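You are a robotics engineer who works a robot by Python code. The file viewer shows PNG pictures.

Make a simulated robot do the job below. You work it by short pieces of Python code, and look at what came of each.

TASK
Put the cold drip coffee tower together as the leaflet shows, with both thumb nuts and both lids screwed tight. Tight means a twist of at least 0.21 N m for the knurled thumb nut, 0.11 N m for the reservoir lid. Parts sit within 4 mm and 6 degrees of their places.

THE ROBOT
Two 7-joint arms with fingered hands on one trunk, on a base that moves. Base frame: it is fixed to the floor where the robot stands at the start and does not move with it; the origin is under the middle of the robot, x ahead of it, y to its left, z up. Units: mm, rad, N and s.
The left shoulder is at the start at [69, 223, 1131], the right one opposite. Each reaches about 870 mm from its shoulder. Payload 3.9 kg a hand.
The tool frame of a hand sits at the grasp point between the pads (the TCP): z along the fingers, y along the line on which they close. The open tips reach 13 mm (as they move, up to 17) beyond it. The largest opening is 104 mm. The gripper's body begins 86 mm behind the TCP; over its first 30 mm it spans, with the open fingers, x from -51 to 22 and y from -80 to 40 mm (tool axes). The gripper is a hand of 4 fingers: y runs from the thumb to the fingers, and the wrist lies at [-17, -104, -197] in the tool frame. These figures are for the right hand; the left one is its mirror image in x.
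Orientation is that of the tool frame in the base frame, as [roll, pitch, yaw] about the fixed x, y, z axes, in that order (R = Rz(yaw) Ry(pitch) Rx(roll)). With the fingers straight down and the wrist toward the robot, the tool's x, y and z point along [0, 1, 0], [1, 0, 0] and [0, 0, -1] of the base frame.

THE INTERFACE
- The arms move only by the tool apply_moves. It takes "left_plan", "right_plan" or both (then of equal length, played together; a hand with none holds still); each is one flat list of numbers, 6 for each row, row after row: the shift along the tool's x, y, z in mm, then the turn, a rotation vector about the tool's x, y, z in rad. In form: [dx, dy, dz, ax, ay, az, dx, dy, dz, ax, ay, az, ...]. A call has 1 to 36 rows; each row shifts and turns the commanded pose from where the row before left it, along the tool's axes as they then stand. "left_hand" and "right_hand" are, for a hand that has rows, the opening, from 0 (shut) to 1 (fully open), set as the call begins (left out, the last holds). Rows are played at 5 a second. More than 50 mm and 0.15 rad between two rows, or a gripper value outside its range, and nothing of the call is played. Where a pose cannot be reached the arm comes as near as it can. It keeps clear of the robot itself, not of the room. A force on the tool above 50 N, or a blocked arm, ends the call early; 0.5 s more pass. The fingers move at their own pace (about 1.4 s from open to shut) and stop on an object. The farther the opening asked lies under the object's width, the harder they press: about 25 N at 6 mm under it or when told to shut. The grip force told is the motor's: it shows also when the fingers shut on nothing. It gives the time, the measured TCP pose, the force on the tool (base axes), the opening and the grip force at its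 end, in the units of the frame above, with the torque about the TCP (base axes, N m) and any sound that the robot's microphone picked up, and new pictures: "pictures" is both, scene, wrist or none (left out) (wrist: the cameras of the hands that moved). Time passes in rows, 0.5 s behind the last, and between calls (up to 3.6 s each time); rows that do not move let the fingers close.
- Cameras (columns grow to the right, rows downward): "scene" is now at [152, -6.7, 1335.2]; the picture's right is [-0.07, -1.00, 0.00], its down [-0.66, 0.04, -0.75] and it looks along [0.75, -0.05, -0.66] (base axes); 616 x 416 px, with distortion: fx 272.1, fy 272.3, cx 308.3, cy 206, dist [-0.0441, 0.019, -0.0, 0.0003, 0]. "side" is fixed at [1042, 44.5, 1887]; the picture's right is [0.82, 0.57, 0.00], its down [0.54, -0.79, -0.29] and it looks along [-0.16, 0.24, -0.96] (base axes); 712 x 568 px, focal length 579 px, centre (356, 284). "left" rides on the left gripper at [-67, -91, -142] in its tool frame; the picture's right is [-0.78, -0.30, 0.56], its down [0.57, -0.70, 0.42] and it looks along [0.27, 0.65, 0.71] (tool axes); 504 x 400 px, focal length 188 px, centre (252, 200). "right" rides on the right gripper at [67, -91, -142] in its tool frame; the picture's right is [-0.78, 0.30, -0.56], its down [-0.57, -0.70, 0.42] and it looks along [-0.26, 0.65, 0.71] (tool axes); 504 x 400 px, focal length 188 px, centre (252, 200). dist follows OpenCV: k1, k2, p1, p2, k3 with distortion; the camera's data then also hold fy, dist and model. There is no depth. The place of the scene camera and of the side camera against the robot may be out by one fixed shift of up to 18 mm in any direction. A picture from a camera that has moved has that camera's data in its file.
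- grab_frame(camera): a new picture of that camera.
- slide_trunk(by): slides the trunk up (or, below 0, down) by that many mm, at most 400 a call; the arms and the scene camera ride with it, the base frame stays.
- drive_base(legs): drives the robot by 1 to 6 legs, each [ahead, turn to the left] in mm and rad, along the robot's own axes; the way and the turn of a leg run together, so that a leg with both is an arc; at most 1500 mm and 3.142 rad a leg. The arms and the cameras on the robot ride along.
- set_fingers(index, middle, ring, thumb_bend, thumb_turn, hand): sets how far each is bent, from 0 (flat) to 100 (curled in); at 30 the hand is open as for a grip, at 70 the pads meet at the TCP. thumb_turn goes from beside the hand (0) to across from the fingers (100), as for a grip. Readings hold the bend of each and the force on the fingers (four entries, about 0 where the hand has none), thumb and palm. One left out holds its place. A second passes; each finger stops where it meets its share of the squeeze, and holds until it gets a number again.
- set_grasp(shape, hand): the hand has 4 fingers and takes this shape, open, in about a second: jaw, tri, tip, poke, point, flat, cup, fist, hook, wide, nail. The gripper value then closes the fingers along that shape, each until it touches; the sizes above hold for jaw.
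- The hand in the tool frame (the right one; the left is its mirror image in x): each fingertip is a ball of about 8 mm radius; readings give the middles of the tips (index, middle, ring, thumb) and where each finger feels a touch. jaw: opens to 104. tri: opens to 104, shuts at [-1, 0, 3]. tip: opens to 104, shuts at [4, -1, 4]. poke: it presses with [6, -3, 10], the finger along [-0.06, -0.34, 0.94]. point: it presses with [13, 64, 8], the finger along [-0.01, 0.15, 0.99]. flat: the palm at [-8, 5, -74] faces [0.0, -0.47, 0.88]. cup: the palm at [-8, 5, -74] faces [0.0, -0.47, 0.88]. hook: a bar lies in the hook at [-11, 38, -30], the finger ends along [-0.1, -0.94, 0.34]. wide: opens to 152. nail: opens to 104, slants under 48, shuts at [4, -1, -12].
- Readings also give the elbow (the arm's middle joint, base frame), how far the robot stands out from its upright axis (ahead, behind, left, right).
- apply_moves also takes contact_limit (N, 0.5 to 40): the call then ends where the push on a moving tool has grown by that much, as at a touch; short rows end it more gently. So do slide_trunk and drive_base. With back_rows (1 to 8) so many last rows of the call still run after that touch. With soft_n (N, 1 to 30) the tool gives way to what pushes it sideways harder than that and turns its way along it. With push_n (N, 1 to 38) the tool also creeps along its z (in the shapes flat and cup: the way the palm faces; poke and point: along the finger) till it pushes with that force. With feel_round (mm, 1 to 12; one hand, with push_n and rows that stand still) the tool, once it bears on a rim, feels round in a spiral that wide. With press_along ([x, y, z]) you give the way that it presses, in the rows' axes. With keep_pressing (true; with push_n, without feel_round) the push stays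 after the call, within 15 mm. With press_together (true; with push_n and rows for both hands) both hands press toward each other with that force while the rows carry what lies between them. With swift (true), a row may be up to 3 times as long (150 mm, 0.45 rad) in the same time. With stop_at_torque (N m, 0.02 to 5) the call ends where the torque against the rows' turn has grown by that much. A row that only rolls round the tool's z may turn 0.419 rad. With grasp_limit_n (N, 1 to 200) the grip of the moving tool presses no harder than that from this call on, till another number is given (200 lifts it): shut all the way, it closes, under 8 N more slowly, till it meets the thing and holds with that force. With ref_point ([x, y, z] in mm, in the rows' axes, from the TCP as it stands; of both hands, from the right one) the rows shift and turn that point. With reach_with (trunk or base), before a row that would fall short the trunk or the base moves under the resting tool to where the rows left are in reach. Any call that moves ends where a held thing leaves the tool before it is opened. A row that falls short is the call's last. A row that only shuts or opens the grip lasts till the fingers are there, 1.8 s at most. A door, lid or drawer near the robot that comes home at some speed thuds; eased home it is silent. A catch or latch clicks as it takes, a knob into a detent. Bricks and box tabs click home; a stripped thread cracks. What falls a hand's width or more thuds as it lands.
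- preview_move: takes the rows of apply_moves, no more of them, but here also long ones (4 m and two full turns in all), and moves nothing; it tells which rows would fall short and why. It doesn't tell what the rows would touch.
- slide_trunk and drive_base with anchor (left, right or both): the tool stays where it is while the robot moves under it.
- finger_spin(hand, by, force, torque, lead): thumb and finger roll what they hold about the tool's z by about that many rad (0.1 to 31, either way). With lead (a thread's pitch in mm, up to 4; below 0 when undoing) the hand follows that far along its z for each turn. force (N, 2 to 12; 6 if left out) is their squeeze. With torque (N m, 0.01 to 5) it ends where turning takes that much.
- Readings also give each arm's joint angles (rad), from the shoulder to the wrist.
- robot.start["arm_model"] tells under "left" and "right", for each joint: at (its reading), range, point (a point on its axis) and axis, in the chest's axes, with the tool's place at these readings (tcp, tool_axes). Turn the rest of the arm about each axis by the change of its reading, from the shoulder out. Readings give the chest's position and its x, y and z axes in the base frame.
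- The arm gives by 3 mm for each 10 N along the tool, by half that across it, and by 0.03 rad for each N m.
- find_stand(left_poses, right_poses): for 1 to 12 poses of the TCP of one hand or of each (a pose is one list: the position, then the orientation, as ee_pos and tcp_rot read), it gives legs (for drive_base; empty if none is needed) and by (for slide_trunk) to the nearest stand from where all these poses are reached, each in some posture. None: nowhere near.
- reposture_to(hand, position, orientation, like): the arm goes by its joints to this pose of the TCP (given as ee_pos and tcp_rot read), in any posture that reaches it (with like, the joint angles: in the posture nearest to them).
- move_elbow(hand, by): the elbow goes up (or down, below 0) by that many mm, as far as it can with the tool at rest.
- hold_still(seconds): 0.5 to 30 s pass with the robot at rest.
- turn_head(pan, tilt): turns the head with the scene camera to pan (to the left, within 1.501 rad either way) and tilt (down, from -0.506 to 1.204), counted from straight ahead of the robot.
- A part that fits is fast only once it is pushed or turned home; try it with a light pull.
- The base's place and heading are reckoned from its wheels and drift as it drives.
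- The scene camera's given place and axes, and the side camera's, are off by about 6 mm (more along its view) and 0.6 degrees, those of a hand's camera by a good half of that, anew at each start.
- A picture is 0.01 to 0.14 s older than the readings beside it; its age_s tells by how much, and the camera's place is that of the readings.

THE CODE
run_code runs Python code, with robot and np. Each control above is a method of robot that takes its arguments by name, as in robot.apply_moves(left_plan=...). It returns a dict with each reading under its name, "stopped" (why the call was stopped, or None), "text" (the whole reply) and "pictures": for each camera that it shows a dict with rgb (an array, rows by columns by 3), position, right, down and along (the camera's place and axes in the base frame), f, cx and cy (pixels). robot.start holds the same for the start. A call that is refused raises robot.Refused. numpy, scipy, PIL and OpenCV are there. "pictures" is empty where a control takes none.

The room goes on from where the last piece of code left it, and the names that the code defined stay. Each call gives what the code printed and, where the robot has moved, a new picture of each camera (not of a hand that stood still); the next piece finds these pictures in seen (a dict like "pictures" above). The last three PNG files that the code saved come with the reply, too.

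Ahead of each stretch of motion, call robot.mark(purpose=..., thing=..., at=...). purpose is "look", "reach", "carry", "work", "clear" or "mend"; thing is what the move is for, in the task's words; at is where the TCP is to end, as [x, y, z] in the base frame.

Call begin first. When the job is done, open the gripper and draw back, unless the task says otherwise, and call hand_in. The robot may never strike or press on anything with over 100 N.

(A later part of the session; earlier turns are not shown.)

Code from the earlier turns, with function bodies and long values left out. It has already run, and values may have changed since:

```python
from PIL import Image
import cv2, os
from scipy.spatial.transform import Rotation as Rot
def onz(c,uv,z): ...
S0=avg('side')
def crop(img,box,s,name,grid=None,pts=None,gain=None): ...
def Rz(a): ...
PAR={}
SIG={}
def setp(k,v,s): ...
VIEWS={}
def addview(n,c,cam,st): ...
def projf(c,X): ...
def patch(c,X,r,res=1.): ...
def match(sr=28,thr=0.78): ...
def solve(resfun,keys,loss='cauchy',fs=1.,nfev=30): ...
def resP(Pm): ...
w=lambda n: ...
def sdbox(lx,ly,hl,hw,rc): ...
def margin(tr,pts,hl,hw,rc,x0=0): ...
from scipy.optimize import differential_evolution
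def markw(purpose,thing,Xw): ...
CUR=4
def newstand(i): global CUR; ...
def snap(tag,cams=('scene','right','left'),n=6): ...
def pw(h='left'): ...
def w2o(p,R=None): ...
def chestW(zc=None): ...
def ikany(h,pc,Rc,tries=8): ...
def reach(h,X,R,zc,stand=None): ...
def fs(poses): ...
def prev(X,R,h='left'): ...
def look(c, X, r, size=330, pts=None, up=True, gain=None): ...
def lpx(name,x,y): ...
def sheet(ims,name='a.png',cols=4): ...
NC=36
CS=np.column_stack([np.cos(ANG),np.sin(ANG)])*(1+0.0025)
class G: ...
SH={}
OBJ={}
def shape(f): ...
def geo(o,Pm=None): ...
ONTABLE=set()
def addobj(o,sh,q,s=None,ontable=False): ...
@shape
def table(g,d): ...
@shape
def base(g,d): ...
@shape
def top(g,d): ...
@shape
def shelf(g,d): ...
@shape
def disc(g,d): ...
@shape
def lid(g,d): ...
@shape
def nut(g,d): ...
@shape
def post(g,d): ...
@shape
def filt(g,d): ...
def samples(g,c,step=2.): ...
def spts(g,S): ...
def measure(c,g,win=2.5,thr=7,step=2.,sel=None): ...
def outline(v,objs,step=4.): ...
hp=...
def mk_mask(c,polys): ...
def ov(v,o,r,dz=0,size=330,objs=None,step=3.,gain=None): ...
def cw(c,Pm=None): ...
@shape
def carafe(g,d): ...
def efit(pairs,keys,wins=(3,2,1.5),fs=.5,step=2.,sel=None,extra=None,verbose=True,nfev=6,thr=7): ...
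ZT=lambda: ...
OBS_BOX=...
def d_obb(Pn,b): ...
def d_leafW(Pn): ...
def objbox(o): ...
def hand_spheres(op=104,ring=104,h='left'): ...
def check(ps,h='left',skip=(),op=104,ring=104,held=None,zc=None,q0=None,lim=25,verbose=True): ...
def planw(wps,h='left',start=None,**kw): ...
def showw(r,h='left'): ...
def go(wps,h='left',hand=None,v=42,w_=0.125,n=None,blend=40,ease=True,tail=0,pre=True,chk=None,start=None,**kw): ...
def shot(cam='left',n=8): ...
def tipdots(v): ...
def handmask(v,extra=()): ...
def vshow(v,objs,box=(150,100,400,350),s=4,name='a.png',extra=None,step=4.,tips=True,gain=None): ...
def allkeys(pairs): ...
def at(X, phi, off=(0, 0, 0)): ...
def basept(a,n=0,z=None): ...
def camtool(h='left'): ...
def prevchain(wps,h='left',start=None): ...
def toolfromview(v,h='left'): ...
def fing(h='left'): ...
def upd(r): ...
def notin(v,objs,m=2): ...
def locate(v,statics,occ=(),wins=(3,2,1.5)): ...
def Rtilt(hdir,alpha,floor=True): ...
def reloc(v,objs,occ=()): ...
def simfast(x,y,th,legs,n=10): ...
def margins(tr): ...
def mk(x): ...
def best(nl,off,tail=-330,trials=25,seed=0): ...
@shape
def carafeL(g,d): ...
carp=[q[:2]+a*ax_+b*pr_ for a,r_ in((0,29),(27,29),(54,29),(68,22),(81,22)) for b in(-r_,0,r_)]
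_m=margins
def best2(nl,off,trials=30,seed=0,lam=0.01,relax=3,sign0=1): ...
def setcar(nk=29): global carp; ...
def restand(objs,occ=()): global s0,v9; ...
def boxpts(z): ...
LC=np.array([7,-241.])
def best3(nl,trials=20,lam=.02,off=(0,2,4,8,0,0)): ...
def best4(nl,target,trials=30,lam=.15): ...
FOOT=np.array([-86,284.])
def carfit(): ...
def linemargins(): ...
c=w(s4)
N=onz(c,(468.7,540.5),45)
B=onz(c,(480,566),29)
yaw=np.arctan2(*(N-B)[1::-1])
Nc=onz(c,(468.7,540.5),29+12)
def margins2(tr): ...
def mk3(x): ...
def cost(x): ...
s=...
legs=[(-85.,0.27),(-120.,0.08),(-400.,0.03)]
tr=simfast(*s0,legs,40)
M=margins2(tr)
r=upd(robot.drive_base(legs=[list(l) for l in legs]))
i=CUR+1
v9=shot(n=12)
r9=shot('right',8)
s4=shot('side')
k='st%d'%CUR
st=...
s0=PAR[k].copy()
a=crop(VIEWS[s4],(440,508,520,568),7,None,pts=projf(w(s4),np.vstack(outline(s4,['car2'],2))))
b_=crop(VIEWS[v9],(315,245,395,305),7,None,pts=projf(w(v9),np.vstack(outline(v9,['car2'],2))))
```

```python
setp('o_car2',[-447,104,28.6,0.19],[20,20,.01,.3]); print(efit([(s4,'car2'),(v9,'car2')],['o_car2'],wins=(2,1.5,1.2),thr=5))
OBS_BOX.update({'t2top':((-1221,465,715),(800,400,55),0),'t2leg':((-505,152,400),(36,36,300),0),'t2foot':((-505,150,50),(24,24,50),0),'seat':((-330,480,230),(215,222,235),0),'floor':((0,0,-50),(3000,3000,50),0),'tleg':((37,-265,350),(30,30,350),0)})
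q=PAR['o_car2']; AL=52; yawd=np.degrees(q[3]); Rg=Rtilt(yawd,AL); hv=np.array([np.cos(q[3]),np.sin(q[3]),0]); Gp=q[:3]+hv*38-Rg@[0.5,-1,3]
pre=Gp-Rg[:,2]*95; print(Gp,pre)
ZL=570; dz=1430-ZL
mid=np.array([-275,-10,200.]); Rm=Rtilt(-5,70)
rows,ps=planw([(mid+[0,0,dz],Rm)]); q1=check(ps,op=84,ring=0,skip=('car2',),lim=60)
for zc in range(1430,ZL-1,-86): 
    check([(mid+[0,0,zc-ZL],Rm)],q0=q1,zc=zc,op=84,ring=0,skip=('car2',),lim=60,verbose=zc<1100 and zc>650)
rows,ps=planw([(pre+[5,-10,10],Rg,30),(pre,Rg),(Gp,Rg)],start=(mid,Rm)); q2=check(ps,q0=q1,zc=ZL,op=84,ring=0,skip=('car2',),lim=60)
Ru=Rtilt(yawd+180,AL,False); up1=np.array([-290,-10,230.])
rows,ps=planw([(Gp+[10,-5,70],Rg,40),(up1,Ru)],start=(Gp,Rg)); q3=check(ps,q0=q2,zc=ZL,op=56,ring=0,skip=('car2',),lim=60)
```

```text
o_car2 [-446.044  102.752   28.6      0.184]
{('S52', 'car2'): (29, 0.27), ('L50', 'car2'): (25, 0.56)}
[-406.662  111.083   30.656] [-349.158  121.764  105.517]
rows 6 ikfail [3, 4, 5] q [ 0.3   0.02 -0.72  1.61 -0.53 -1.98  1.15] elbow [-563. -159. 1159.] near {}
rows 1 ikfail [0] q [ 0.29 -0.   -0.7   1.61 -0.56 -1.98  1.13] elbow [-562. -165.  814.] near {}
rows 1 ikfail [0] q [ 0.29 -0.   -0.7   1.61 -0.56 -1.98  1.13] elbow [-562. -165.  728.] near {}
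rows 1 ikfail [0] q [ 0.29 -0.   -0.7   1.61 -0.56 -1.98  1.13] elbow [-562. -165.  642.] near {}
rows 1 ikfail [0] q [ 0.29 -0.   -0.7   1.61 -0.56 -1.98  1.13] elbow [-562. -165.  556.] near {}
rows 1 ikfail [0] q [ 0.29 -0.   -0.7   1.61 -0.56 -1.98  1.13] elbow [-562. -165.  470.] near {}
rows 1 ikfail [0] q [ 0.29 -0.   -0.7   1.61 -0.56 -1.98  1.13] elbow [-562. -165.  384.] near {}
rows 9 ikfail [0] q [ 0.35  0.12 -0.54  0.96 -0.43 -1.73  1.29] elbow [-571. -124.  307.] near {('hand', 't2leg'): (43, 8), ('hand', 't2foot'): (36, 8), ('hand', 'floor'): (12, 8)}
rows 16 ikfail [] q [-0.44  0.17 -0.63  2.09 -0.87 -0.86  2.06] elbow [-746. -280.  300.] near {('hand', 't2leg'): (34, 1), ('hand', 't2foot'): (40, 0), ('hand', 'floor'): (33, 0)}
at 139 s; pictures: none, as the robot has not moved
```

```python
mid=np.array([-300,45,135.]); Rm=Rtilt(0,68)
rows,ps=planw([(mid+[0,0,dz],Rm)]); q1=check(ps,op=84,ring=0,skip=('car2',),lim=70)
for zc in range(1430,ZL-1,-43): 
    if zc in(1215,1129,1043,957,871,570): check([(mid+[0,0,zc-ZL],Rm)],q0=q1,zc=zc,op=84,ring=0,skip=('car2',),lim=90)
rows,ps=planw([(pre,Rg),(Gp,Rg)],start=(mid,Rm)); q2=check(ps,q0=q1,zc=ZL,op=84,ring=0,skip=('car2',),lim=60)
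if abs(q1[5])<1.95:
    markw('mend','carafe (reach it on the floor)',Gp)
    r=go([(mid+[0,0,dz],Rm)],hand=0.82)
    for by in (-400,-400,-60):
        r=upd(robot.slide_trunk(by=by)); showw(r)
        if r['stopped']: break
    v10=shot(); handmask(v10)
```

```text
rows 6 ikfail [] q [ 0.42  0.29 -0.87  1.51 -0.14 -1.93  1.44] elbow [-588.  -83. 1180.] near {}
rows 1 ikfail [] q [ 0.42  0.29 -0.87  1.51 -0.14 -1.93  1.44] elbow [-588.  -83.  965.] near {('hand', 't2top'): (81, 0)}
rows 1 ikfail [] q [ 0.42  0.29 -0.87  1.51 -0.14 -1.93  1.44] elbow [-588.  -83.  879.] near {('hand', 't2top'): (79, 0)}
rows 1 ikfail [] q [ 0.42  0.29 -0.87  1.51 -0.14 -1.93  1.44] elbow [-588.  -83.  793.] near {('hand', 't2top'): (87, 0)}
rows 1 ikfail [] q [ 0.42  0.29 -0.87  1.51 -0.14 -1.93  1.44] elbow [-588.  -83.  707.] near {('arm', 't2top'): (90, 0)}
rows 1 ikfail [] q [ 0.42  0.29 -0.87  1.51 -0.14 -1.93  1.44] elbow [-588.  -83.  621.] near {}
rows 1 ikfail [] q [ 0.42  0.29 -0.87  1.51 -0.14 -1.93  1.44] elbow [-588.  -83.  320.] near {}
rows 7 ikfail [] q [ 0.44  0.3  -0.87  1.05 -0.05 -1.8   1.46] elbow [-587.  -78.  323.] near {('hand', 't2leg'): (43, 6), ('hand', 't2foot'): (36, 6), ('hand', 'floor'): (12, 6)}
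t 140.4 l p [-299.8   43.7  993.4] phi 90.2 tilt [-21.6  -0.3] F [-0.1 -0.1  0. ] T [ 0.01 -0.02  0.01] w 84.3 gf 0.1 elb [-585.  -89. 1178.] q [ 0.41  0.27 -0.84  1.49 -0.16 -1.92  1.42] zc 1430.5
t 145.9 l p [-299.2   45.6  593. ] phi 89.9 tilt [-21.4  -0.3] F [ 0.7 -0.4  0.1] T [ 0.   -0.02  0.01] w 84.3 gf 0.0 elb [-588.  -86.  779.] q [ 0.42  0.28 -0.86  1.5  -0.15 -1.92  1.44] zc 1031.2
t 151.3 l p [-298.7   45.   193.8] phi 89.9 tilt [-21.4  -0.3] F [-0.2 -0.5  0. ] T [-0.02  0.03  0.03] w 84.3 gf 0.1 elb [-588.  -82.  379.] q [ 0.42  0.28 -0.86  1.5  -0.14 -1.92  1.44] zc 631.2
t 152.6 l p [-299.8   45.4  134.6] phi 89.9 tilt [-21.4  -0.3] F [ 0.1 -0.3  1. ] T [0.02 0.   0.05] w 84.3 gf 0.1 elb [-586.  -87.  318.] q [ 0.42  0.28 -0.86  1.5  -0.15 -1.92  1.44] zc 571.2
at 153 s; pictures: scene, right, left, side
```

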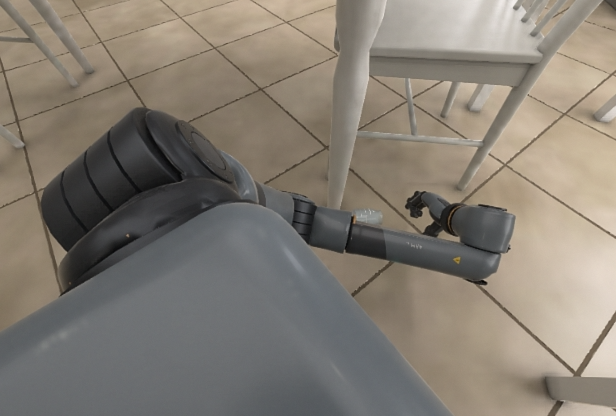

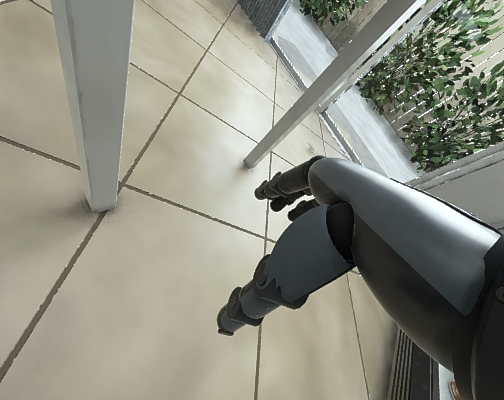

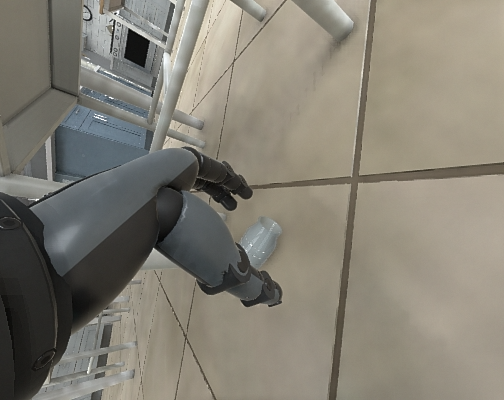

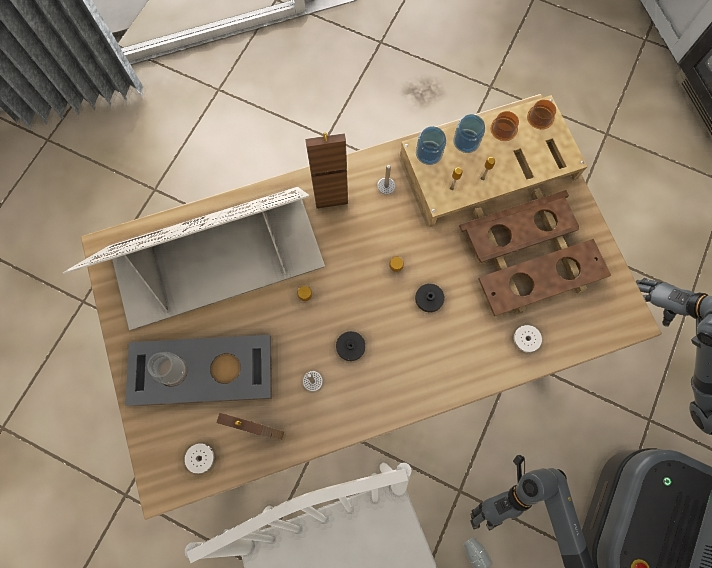

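```python
r10=shot('right',6); print('table leg foot',[onz(w(r10),p_,0).round(0) for p_ in [(92,211),(116,209),(86,199)]],'chair foot',onz(w(v10),(342,33),5))
setp('o_car2',PAR['o_car2'],[20,20,.01,.3]); print(efit([(v10,'car2')],['o_car2'],wins=(5,3,2,1.5),thr=5))
q=PAR['o_car2']; yawd=np.degrees(q[3]); Rg=Rtilt(yawd,AL); hv=np.array([np.cos(q[3]),np.sin(q[3]),0]); Gp=q[:3]+hv*38-Rg@[0.5,-1,3]
a=vshow(v10,['car2'],(215,190,315,290),5,None,tips=False,step=3)
r=go([(Gp-Rg[:,2]*100,Rg,30),(Gp-Rg[:,2]*70,Rg)],v=30,chk=dict(op=84,ring=0,skip=('car2',),lim=40))
v11=shot(); handmask(v11)
print(efit([(v10,'car2'),(v11,'car2')],['o_car2'],wins=(3,2,1.5),thr=5))
b_=vshow(v11,['car2'],(215,190,345,320),3.85,None,tips=False,step=3); Image.fromarray(np.hstack([a,b_])).save('a.png')
```

```text
table leg foot [array([  21., -280.,    0.]), array([  63., -292.,    0.]), array([  20., -248.,    0.])] chair foot [-83.417 291.036   5.   ]
  o_car2 [-446.972  107.623   28.6      0.175]
{('L53', 'car2'): (37, 0.18)}
rows 6 ikfail [] q [ 0.54  0.28 -0.83  1.06 -0.04 -1.89  1.39] elbow [-560.  -67.  339.] near {}
t 154.2 l p [-364.6  122.6   83.5] phi 99.8 tilt [-34.7  -5.7] F [ 0.5 -0.  -0.1] T [ 0.01 -0.    0.02] w 84.3 gf 0.1 elb [-559.  -69.  339.] q [ 0.53  0.27 -0.82  1.06 -0.06 -1.88  1.38] zc 571.2
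  o_car2 [-446.195  106.025   28.6      0.19 ]
{('L53', 'car2'): (38, 0.3), ('L55', 'car2'): (54, 0.57)}
at 154 s; pictures: scene, left, side, a.png
```

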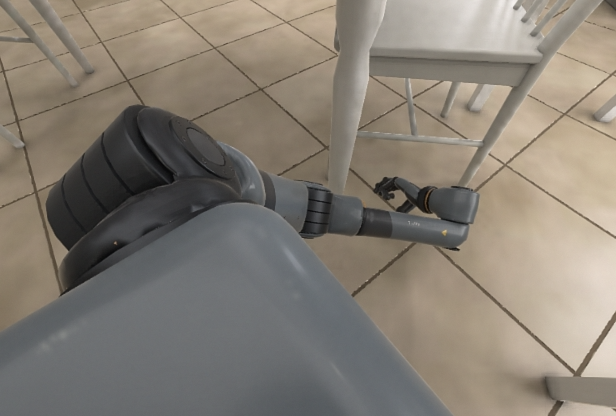

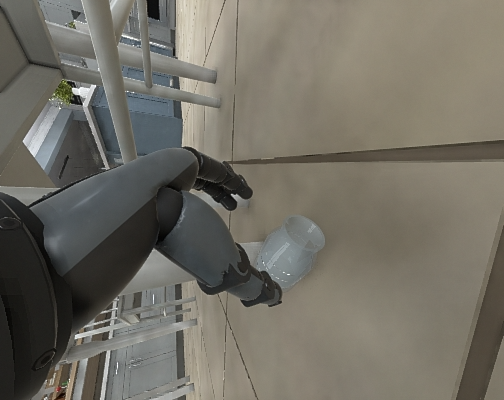

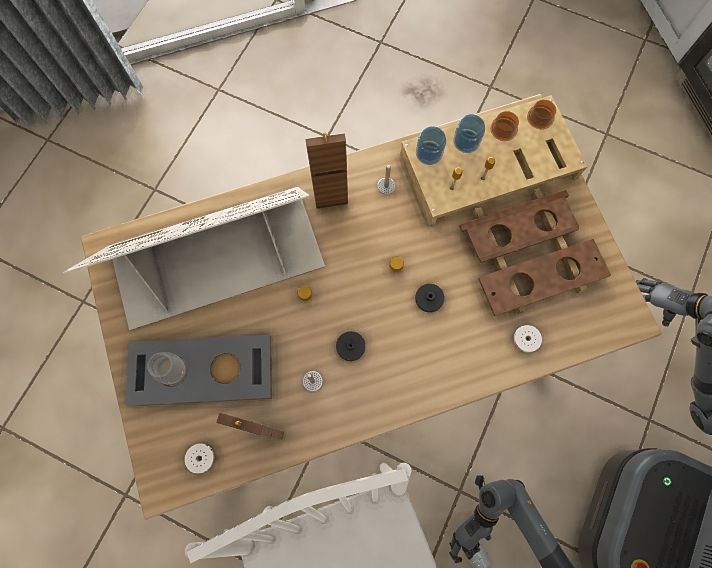

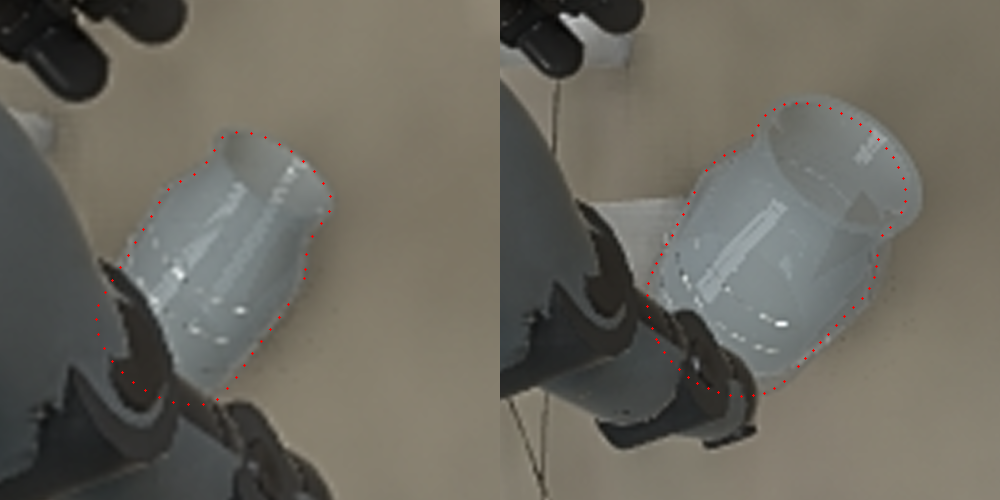

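```python
@shape
def carafeL(g,d):
    r,h1,rn,h2,H,rl=d
    def cx(r_,x): return g.add(np.column_stack([np.full(NC,x),CS*r_]))
    g.part(cx(r-1,0),cx(r,3),cx(r,h1),cx(rn,h2)); g.part(cx(rn,h2),cx(rl,H))
setp('d_carafeL',[28.6,54,21,69,81,22.5],[.3,3,2,3,1,2]); setp('o_car2',PAR['o_car2'],[20,20,8,.3])
print(efit([(v10,'car2'),(v11,'car2')],['o_car2','d_carafeL','v_'+v10,'v_'+v11],wins=(5,3,2,1.5),thr=5,verbose=2))
a=vshow(v10,['car2'],(215,190,315,290),5,None,tips=False,step=3); b_=vshow(v11,['car2'],(215,190,345,320),3.85,None,tips=False,step=3); Image.fromarray(np.hstack([a,b_])).save('a.png')
```

```text
o_car2 [-442.815  106.782   29.175    0.172] +- [1.661 0.952 1.321 0.005]
  d_carafeL [28.7  48.54 20.54 70.07 81.53 23.33] +- [0.249 1.335 0.732 1.988 0.911 0.28 ]
  v_L53 [ 0.576 -0.103 -0.522 -0.    -0.001 -0.   ] +- [0.53  0.531 0.54  0.001 0.001 0.001]
  v_L55 [-0.579  0.102  0.519  0.     0.001  0.   ] +- [0.53  0.531 0.539 0.001 0.001 0.001]
{('L53', 'car2'): (38, 0.22), ('L55', 'car2'): (71, 0.31)}
at 154 s; pictures: a.png
```

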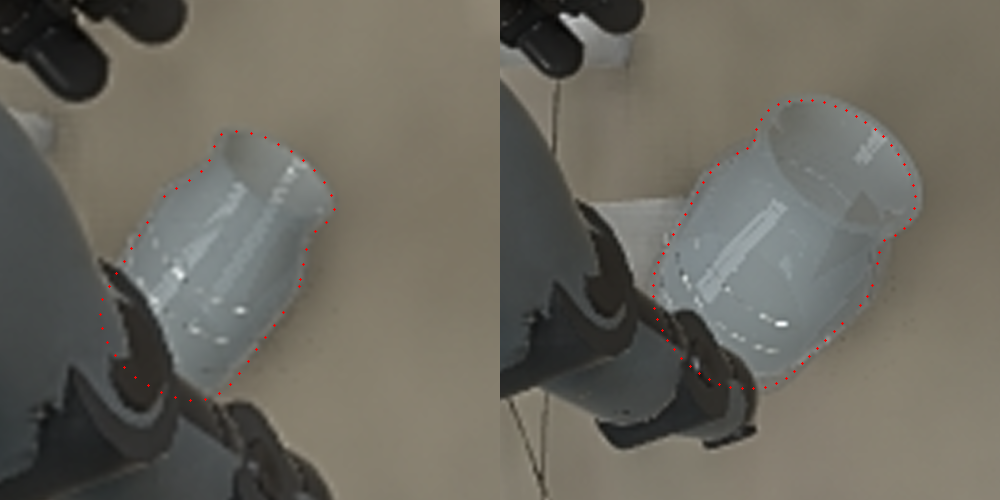

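```python
q=PAR['o_car2']; yawd=np.degrees(q[3]); Rg=Rtilt(yawd,AL); hv=np.array([np.cos(q[3]),np.sin(q[3]),0]); Gp=np.r_[q[:2],28.8]+hv*34-Rg@[0.5,-1,3.5]; print(Gp)
r=go([(Gp,Rg)],v=18,start=toolfromview(v11),pre=False,chk=dict(op=84,ring=0,skip=('car2',),lim=40))
r=upd(robot.apply_moves(left_plan=[0.]*6,left_hand=0.46,grasp_limit_n=9)); showw(r); fing()
p,R=pw()
r=go([(p,R),(p+[0,0,15],R)],n=4,tail=3,pre=False); fing()
v12=shot(); handmask(v12)
```

```text
[-406.977  114.021   31.25 ]
rows 6 ikfail [] q [ 0.43  0.29 -0.85  1.04 -0.08 -1.78  1.44] elbow [-587.  -81.  323.] near {('hand', 'floor'): (12, 5), ('hand', 't2foot'): (35, 5)}
t 155.8 l p [-408.   113.3   34.4] phi 99.7 tilt [-35.1  -6.1] F [-0.8  0.3 -0.2] T [ 0.03 -0.01  0.  ] w 84.3 gf 0.0 elb [-590.  -79.  321.] q [ 0.44  0.3  -0.86  1.05 -0.06 -1.8   1.44] zc 569.5
t 157.3 l p [-407.9  113.5   34.6] phi 99.8 tilt [-35.1  -6.1] F [-0.7 -0.8 -0.1] T [-0.01  0.02  0.01] w 50.4 gf 8.7 elb [-590.  -79.  321.] q [ 0.44  0.3  -0.86  1.05 -0.06 -1.8   1.44] zc 569.5
  tips [[-9.7, 31.9, 3.6], [10.8, 32.5, 3.7], [29.8, -7.2, -59.5], [-0.4, -35.0, 2.9]] touch [[-10.2, 27.7, 3.8], [9.9, 26.6, 6.3], None, [-0.9, -29.2, 3.1]] ff [5.2, 3.8, 0.0, 0.0, 8.8, 0.0] bend [51.0, 51.0, 98.0, 50.0, 100.0]
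t 158.8 l p [-406.8  114.7   46.6] phi 99.8 tilt [-35.1  -6.1] F [-0.5 -0.3 -1.3] T [ 0.01 -0.   -0.02] w 50.2 gf 9.0 elb [-594.  -75.  324.] q [ 0.43  0.33 -0.85  1.12 -0.07 -1.84  1.42] zc 569.5
  tips [[-9.7, 31.9, 3.6], [10.8, 32.5, 3.7], [30.1, -4.7, -64.1], [-0.4, -35.0, 2.9]] touch [[-8.9, 27.2, 2.1], [10.7, 26.6, 6.1], None, [-0.6, -28.6, 3.5]] ff [5.2, 3.5, 0.0, 0.1, 8.7, 0.1] bend [51.0, 51.0, 100.0, 50.0, 100.0]
at 159 s; pictures: scene, left, side
```

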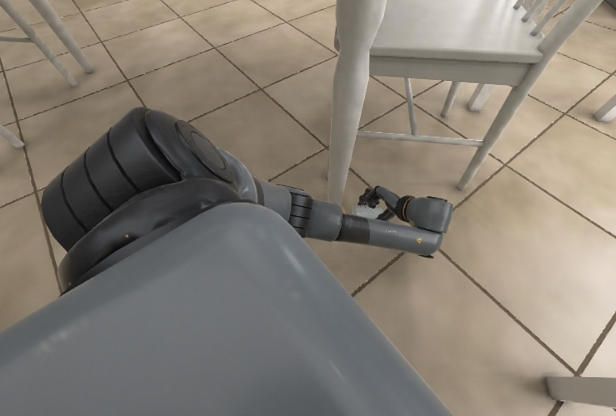

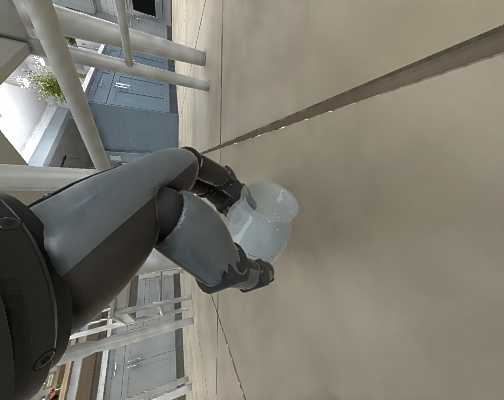

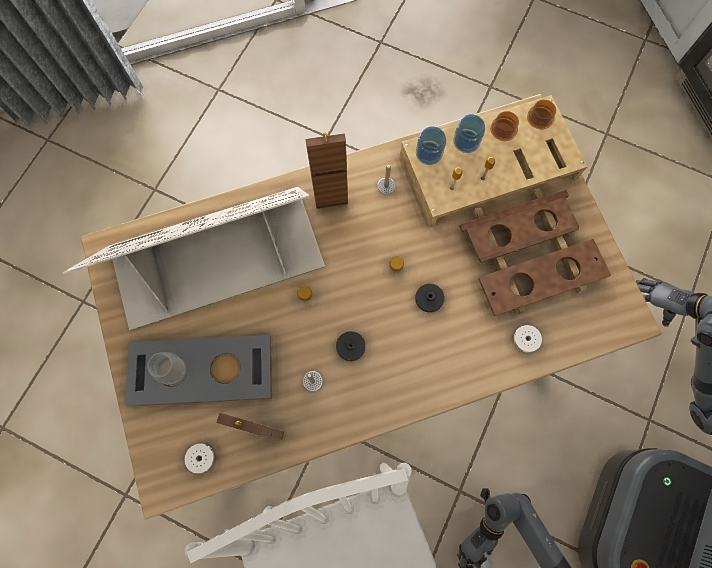

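```python
PRE={}
def geo(o,Pm=None):
    Pm=Pm or PAR; g=G(); SH[OBJ[o]](g,Pm.get('d_'+OBJ[o])); q=Pm['o_'+o]
    if o in ONTABLE: q=q.copy(); q[2]+=Pm['o_table'][2]
    if o in PRE: g.V=[v@PRE[o].T for v in g.V]
    return g.place(q)
def opose(o):
    q=PAR['o_'+o].copy()
    if o in ONTABLE: q[2]+=ZT()
    R=Rz(q[3]) if len(q)>3 else np.eye(3)
    if len(q)>4: R=Rot.from_rotvec([q[4],q[5],0]).as_matrix()@R
    return q[:3],R@PRE.get(o,np.eye(3))
HELD={}
def sethold(o,p,R): po,Ro=opose(o); HELD[o]=(R.T@(po-p),R.T@Ro)
def putheld(o,p,R,s=(3,3,3,.03,.03,.03)):
    t,Ro=HELD[o]; PRE[o]=R@Ro; ONTABLE.discard(o); setp('o_'+o,np.r_[p+R@t,0,0,0],s)
@shape
def carafe(g,d):
    r,h1,rn,h2,H,rl=d; g.part(g.circ(r-1,0),g.circ(r,3),g.circ(r,h1),g.circ(rn,h2)); g.part(g.circ(rn,h2),g.circ(rl,H))
setp('d_carafe',[28.7,51,20.5,69.5,81.5,23.2],[.3,2,1,2,1,1])
p,R=toolfromview(v12); OBJ['car2']='carafe'
a_t=np.array([-np.sin(np.radians(AL)),0,-np.cos(np.radians(AL))]); HELD['car2']=(np.array([.5,-1,3.5])-34*a_t,np.column_stack([np.cross([0,1,0],a_t),[0,1,0],a_t]))
putheld('car2',p,R,(3,1,3,.05,.05,.05))
print(efit([(v12,'car2')],['o_car2'],wins=(4,3,2,1.5),thr=5,verbose=2)); sethold('car2',p,R); print(HELD['car2'][0],HELD['car2'][1][:,2],a_t)
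_=vshow(v12,['car2'],(200,160,330,300),5,'a.png',tips=False,step=3)
Ru=Rtilt(yawd+180,AL,False); p,R=pw()
r=go([(p+[15,-10,60],R,40),((-255,-5,225),Ru)],v=24,w_=.085,chk=dict(op=56,ring=0,skip=('car2',),lim=60)); fing()
```

```text
o_car2 [-441.924  109.592   42.141    0.027    0.03    -0.02 ] +- [0.743 0.704 0.954 0.013 0.044 0.017]
{('L56', 'car2'): (56, 0.33)}
[24.495  1.339 26.088] [-0.772  0.027 -0.635] [-0.788  0.    -0.616]
rows 22 ikfail [] q [-0.14  0.43 -0.79  2.02 -0.75 -1.07  2.33] elbow [-741. -168.  298.] near {('hand', 't2leg'): (32, 1), ('hand', 't2foot'): (39, 0), ('hand', 'floor'): (40, 0)}
t 164.2 l p [-256.5   -5.3  226.7] phi 100.2 tilt [44.5  8.1] F [ 0.7 -0.5 -0.9] T [-0.02 -0.05  0.  ] w 49.9 gf 8.4 elb [-737.  -65.  342.] q [ 0.13  0.72 -1.05  2.06 -0.61 -1.27  2.65] zc 569.8
  tips [[-9.7, 31.9, 3.6], [10.8, 32.5, 3.7], [29.8, -4.3, -64.4], [-0.4, -35.0, 2.9]] touch [[-9.1, 27.4, 4.2], [9.5, 26.9, 6.1], None, [0.7, -28.6, 2.7]] ff [4.2, 3.2, 0.1, 0.0, 7.7, 0.1] bend [51.0, 51.0, 100.0, 50.0, 100.0]
at 164 s; pictures: scene, left, side, a.png
```

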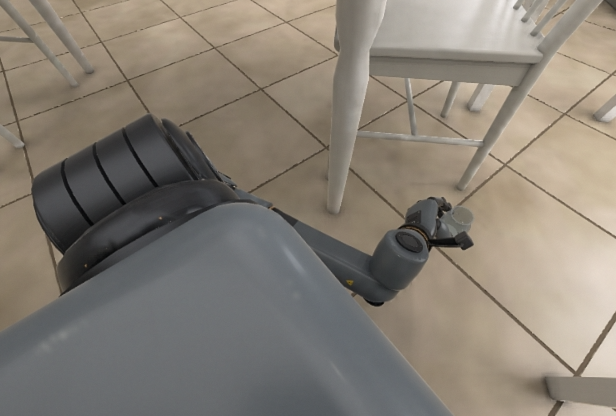

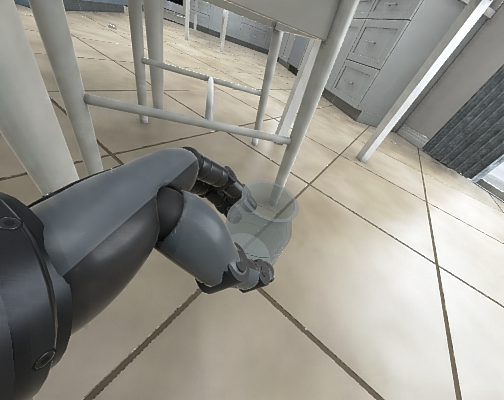

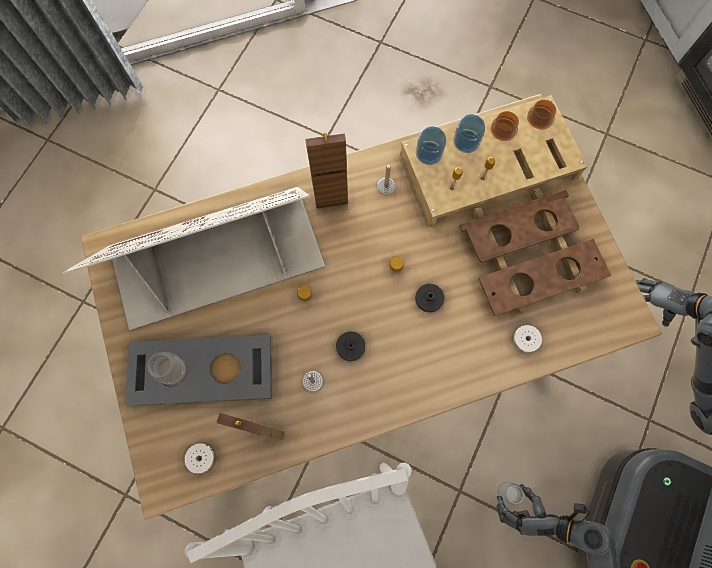

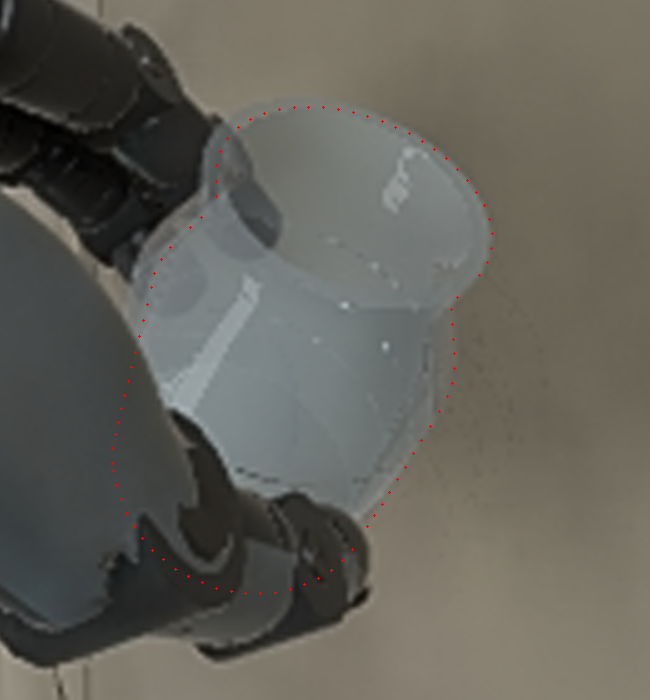

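```python
p,R=pw()
for zc in (900,1000,1100): check([(p+[0,0,zc-570],R)],zc=zc,op=56,ring=0,skip=('car2',),lim=70)
markw('carry','carafe',basept(-52,0,778))
for by in (400,400,60):
    r=upd(robot.slide_trunk(by=by)); showw(r)
    if r['stopped']: break
fing()
carp=[np.array([-3000.,3000])]
t2leg=[(-505+36*np.cos(a),152+36*np.sin(a)) for a in np.linspace(0,6.28,10)]
def margins3(tr): return np.vstack([_m(tr)[:4],margin(tr,t2leg,236,213,0),np.min([np.linalg.norm(tr[:,:2]-q_,axis=1) for q_ in [LC,(30,-241),(60,-241)]],0)-241,np.linalg.norm(tr[:,:2]-FOOT,axis=1)-257])
s0=PAR['st%d'%CUR].copy()
def cost(x):
    tr=simfast(*s0,mk(x),16); M=margins3(tr); e=tr[-1]; M[[0,1,2,4]]-=12
    return -M.min()-0.1*M[:,:40].min()+0.3*abs(e[0]+28)+100*max(0,abs(e[2]-0.03)-.02)+0.002*np.abs(x[::2]).sum()
s=differential_evolution(cost,[(100,450),(-.1,.4),(50,350),(-.7,0),(50,250),(-.6,0)],seed=2,maxiter=150,popsize=12,tol=1e-4,polish=False)
legs=[[float(a),float(b)] for a,b in mk(s.x)]; tr=simfast(*s0,legs,30); M=margins3(tr); print(np.round(legs,3).tolist(),M.min(1).round(1))
for i in range(0,91,10): print('   ',tr[i,:2].round(0),np.degrees(tr[i,2]).round(1),M[:,i].round(0))
```

```text
rows 1 ikfail [] q [ 0.13  0.72 -1.05  2.06 -0.61 -1.27  2.64] elbow [-737.  -65.  670.] near {}
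rows 1 ikfail [] q [ 0.13  0.72 -1.05  2.06 -0.61 -1.27  2.64] elbow [-737.  -65.  770.] near {}
rows 1 ikfail [] q [ 0.13  0.72 -1.05  2.06 -0.61 -1.27  2.64] elbow [-737.  -65.  870.] near {}
t 169.6 l p [-255.3   -6.4  626.8] phi 100.0 tilt [44.5  7.9] F [ 0.7 -0.4 -0.3] T [-0.    0.02  0.01] w 49.9 gf 7.6 elb [-736.  -62.  741.] q [ 0.14  0.73 -1.06  2.06 -0.61 -1.27  2.65] zc 970.9
t 174.9 l p [-256.2   -5.3 1025.5] phi 100.2 tilt [44.4  8. ] F [-0.  -0.1 -0.8] T [-0.02  0.02  0.01] w 49.8 gf 9.1 elb [-737.  -64. 1141.] q [ 0.14  0.73 -1.06  2.06 -0.61 -1.27  2.65] zc 1369.6
t 176.2 l p [-256.7   -4.8 1085.7] phi 100.2 tilt [44.4  8. ] F [-0.3 -0.6  0.1] T [ 0.01 -0.   -0.02] w 49.8 gf 8.4 elb [-738.  -63. 1201.] q [ 0.14  0.73 -1.06  2.06 -0.61 -1.27  2.65] zc 1429.2
  tips [[-9.7, 31.9, 3.6], [10.8, 32.5, 3.7], [29.8, -4.3, -64.4], [0.2, -35.3, 2.0]] touch [[-8.9, 26.7, 3.7], [10.1, 27.1, 6.7], None, [0.1, -28.5, 2.7]] ff [4.3, 3.2, 0.0, 0.0, 7.5, 0.1] bend [51.0, 51.0, 100.0, 51.0, 100.0]
[[398.246, 0.31], [78.112, -0.681], [237.052, -0.378]] [19.4 21.  32.3 31.5 18.6  8.  25.1]
    [-541. -427.] 45.8 [564. 380. 265. 491. 228. 338. 587.]
    [-454. -327.] 51.7 [446. 280. 155. 385. 129. 228. 457.]
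    [-377. -219.] 57.6 [320. 176. 127. 281.  58. 144. 324.]
    [-312. -104.] 63.5 [188.  68. 139. 179.  39. 106. 192.]
    [-298.  -82.] 50.5 [155.  34. 127. 127.  60. 103. 166.]
    [-279.  -64.] 37.5 [101.  21. 104.  83.  60.  96. 141.]
    [-257.  -50.] 24.5 [ 35.  29.  70.  62.  39.  85. 118.]
    [-183.  -22.] 17.3 [35. 43. 52. 44. 19. 49. 64.]
    [-106.   -3.] 10.1 [50. 56. 39. 61. 94. 22. 31.]
    [-28.   6.] 2.9 [ 50.  55.  32.  81. 197.   8.  27.]
at 176 s; pictures: scene, right, left, side
```

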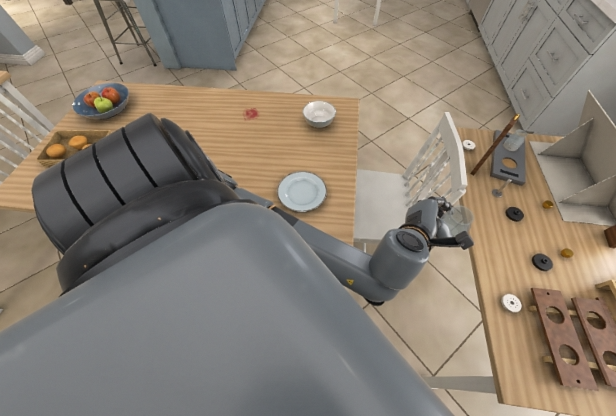

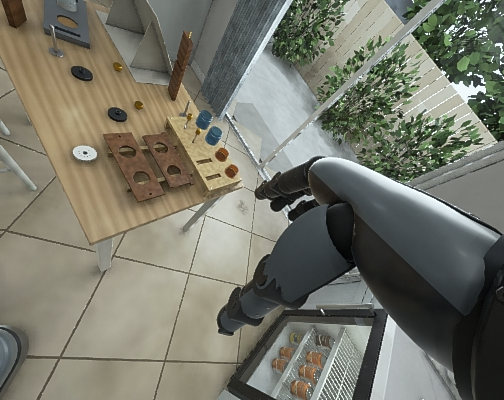

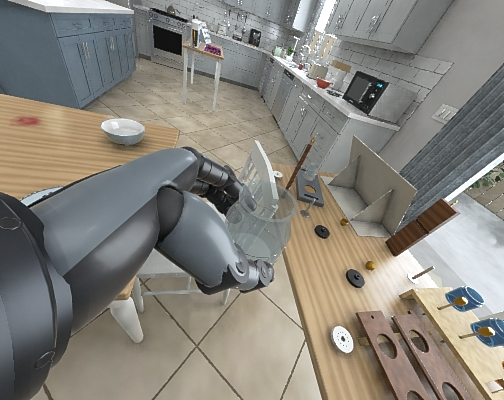

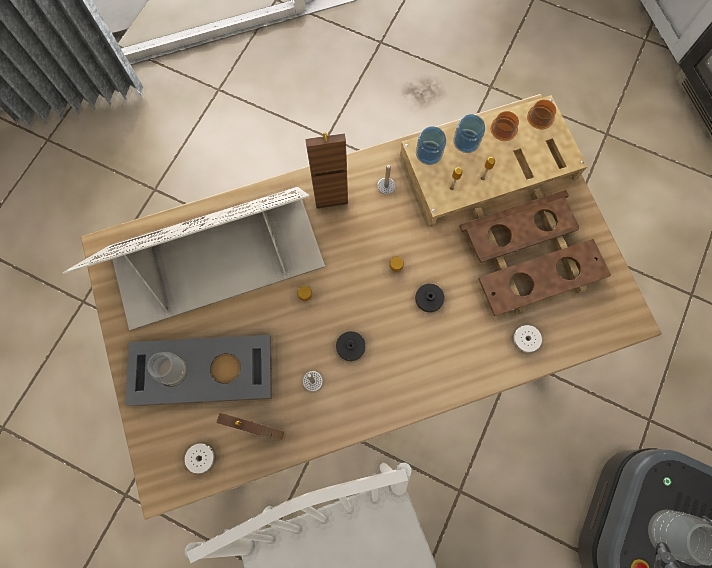

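```python
def cost(x):
    tr=simfast(*s0,mk(x),16); M=margins3(tr); e=tr[-1]; M[[0,1,2,4]]-=8
    return -M[:,:33].min()-0.6*M.min()+0.3*abs(e[0]+28)+100*max(0,abs(e[2]-0.03)-.02)+0.002*np.abs(x[::2]).sum()
s=differential_evolution(cost,[(100,450),(-.1,.4),(50,350),(-.7,0),(20,120),(-.15,.05),(50,250),(-.6,0)],seed=2,maxiter=200,popsize=12,tol=1e-4,polish=False)
legs=[[float(a),float(b)] for a,b in mk(s.x)]; tr=simfast(*s0,legs,30); M=margins3(tr); print(np.round(legs,3).tolist(),M.min(1).round(1))
for i in range(0,121,15): print('   ',tr[i,:2].round(0),np.degrees(tr[i,2]).round(1),M[:,i].round(0))
if M[:,:61].min()>22:
    r=upd(robot.drive_base(legs=legs[:2])); showw(r); fing()
    def restand2(lobjs,robjs):
        global s0,v9,r9
        i=CUR+1; newstand(i); k='st%d'%i; PAR[k][2]=(PAR[k][2]+np.pi)%(2*np.pi)-np.pi; SIG[k][0][2]=PAR[k][2]; print('odo',PAR[k])
        v9=shot(n=8); handmask(v9,[[(222,180),(300,180),(300,280),(222,280)]]); r9=shot('right',6); mk_mask(VIEWS[r9],[hp*[-1,1]+[503,0]])
        st=efit([(v9,o) for o in lobjs]+[(r9,o) for o in robjs],[k,'v_'+v9,'v_'+r9],wins=(7,4,2.5,1.5),fs=.4); print(st); s0=PAR[k].copy()
    restand2(['lid1','f1','base','nut1','nut2','lid2','post2','table'],['top','shelf','post2','f2','table'])
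```

```text
[[100.458, 0.115], [240.513, -0.054], [99.464, -0.15], [249.648, -0.6]] [13.4 19.6 31.9 68.5 60.1  6.2 28.5]
    [-541. -427.] 45.8 [564. 380. 265. 491. 228. 338. 587.]
    [-507. -390.] 49.1 [523. 342. 214. 453. 189. 295. 538.]
    [-476. -351.] 52.4 [479. 304. 177. 414. 151. 254. 488.]
    [-401. -257.] 50.8 [356. 210. 105. 304.  91. 167. 369.]
    [-324. -165.] 49.3 [233. 117.  91. 207.  95.  98. 251.]
    [-290. -128.] 45.0 [173.  81.  79. 161. 101.  77. 203.]
    [-253.  -95.] 40.7 [110.  49.  70. 126. 102.  58. 157.]
    [-148.  -28.] 23.5 [34. 43. 44. 84. 63. 22. 62.]
    [-28.   4.] 6.4 [ 55.  60.  32.  74. 186.   6.  29.]
t 179.2 l p [ -63.2  276.  1086. ] phi 103.9 tilt [43.8 10.8] F [-0.6  0.6 -0.6] T [0.   0.04 0.  ] w 49.8 gf 8.4 elb [-540.  188. 1200.] q [ 0.14  0.73 -1.06  2.06 -0.61 -1.27  2.65] zc 1430.2
  tips [[-9.7, 31.9, 3.6], [10.8, 32.5, 3.7], [29.8, -4.3, -64.4], [0.2, -35.3, 2.0]] touch [[-9.1, 27.5, 2.6], [10.4, 26.9, 6.4], None, [0.0, -28.3, 3.2]] ff [4.3, 3.1, 0.1, 0.0, 7.6, 0.0] bend [51.0, 51.0, 100.0, 51.0, 100.0]
odo [-326.    -166.152    0.867]
  st24 [-325.621 -166.073    0.861]
{('L57', 'lid1'): (41, 0.14), ('L57', 'f1'): (8, 0.46), ('L57', 'base'): (50, 0.19), ('L57', 'nut1'): (19, 0.11), ('L57', 'nut2'): (13, 0.45), ('L57', 'post2'): (115, 0.1), ('R58', 'top'): (244, 0.21), ('R58', 'shelf'): (180, 0.28), ('R58', 'post2'): (86, 0.16), ('R58', 'f2'): (23, 0.28), ('R58', 'table'): (93, 0.31)}
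at 179 s; pictures: scene, right, left, side
```

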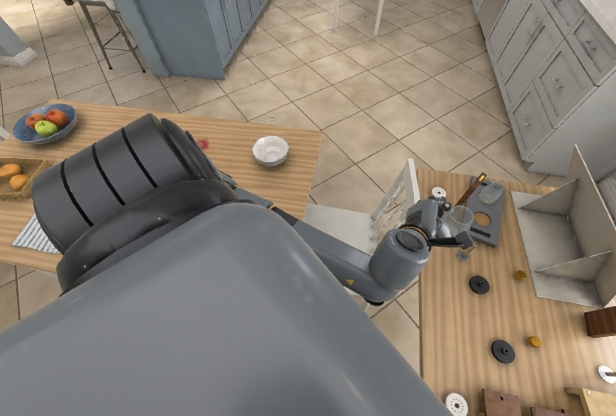

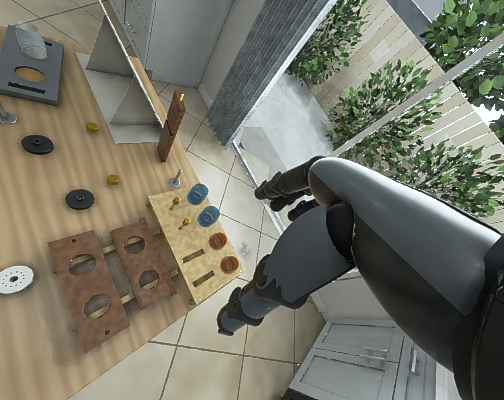

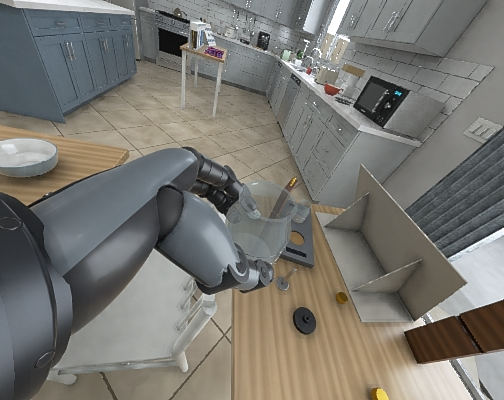

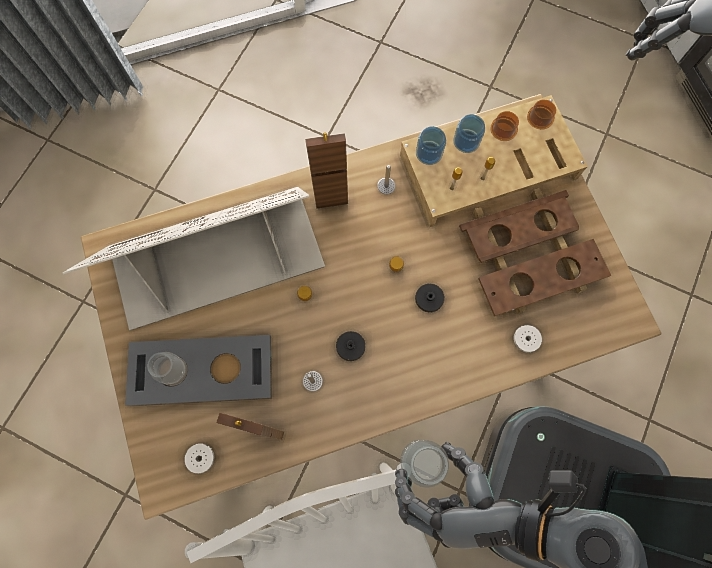

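```python
def cost(x):
    tr=simfast(*s0,mk(x),16); M=margins3(tr); e=tr[-1]; M[[0,1,2,3,4,6]]-=5
    return -M.min()+0.3*abs(e[0]+28)+100*max(0,abs(e[2]-0.03)-.02)+0.002*np.abs(x[::2]).sum()
bs=None
for sd_ in (1,2,3):
    s=differential_evolution(cost,[(40,180),(-.3,.2),(0,150),(-.6,0),(30,200),(-.2,0),(20,150),(-.5,0)],seed=sd_,maxiter=200,popsize=12,tol=1e-5,polish=False)
    if bs is None or s.fun<bs.fun: bs=s
legs=[[float(a),float(b)] for a,b in mk(bs.x)]; tr=simfast(*s0,legs,30); M=margins3(tr); print(np.round(legs,3).tolist(),M.min(1).round(1))
for i in range(0,121,15): print('   ',tr[i,:2].round(0),np.degrees(tr[i,2]).round(1),M[:,i].round(0))
if M.min()>12:
    r=upd(robot.drive_base(legs=legs)); showw(r); fing()
    restand2(['lid1','f1','base','nut1','nut2','lid2','post2','f2','table'],['table']); print(margins3(np.array([s0])).ravel())
```

```text
[[62.425, -0.008], [45.4, -0.297], [191.355, -0.141], [55.015, -0.365]] [20.3 28.8 39.  81.3 76.6 14.6 19.6]
    [-326. -166.] 49.3 [235. 118.  91. 208.  94. 100. 253.]
    [-305. -142.] 49.1 [203.  95.  91. 185.  95.  86. 222.]
    [-285. -119.] 48.9 [172.  71.  90. 160.  95.  75. 192.]
    [-269. -103.] 40.4 [126.  58.  73. 129.  99.  67. 171.]
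    [-250.  -90.] 31.9 [ 75.  54.  53. 110.  92.  58. 151.]
    [-167.  -42.] 27.8 [ 23.  34.  45. 102.  82.  24.  79.]
    [-81.  -0.] 23.8 [35. 44. 43. 88. 99. 15. 27.]
    [-55.   8.] 13.3 [ 46.  53.  43.  85. 135.  16.  20.]
    [-28.  12.] 2.9 [ 43.  48.  39.  81. 197.  15.  21.]
t 183.9 l p [ 479.3  130.1 1085.7] phi 57.2 tilt [ 38.  -24.4] F [ 0.5 -0.  -0.6] T [-0.05 -0.01 -0.01] w 49.7 gf 8.3 elb [  89.  417. 1202.] q [ 0.14  0.73 -1.05  2.06 -0.61 -1.27  2.65] zc 1429.8
  tips [[-9.7, 31.9, 3.6], [10.8, 32.5, 3.7], [29.8, -4.3, -64.4], [0.2, -35.3, 2.0]] touch [[-8.4, 27.1, 2.8], [9.6, 26.8, 5.8], None, [-0.3, -29.1, 3.9]] ff [4.2, 3.1, 0.1, 0.0, 7.3, 0.0] bend [51.0, 52.0, 100.0, 51.0, 100.0]
odo [-18.184  17.045   0.052]
  st25 [-19.655   9.406   0.049]
{('L59', 'post2'): (23, 0.15), ('L59', 'f2'): (33, 0.23)}
[ 46.411  51.444  35.752  73.302 205.861  10.821  25.495]
at 184 s; pictures: scene, right, left, side
```

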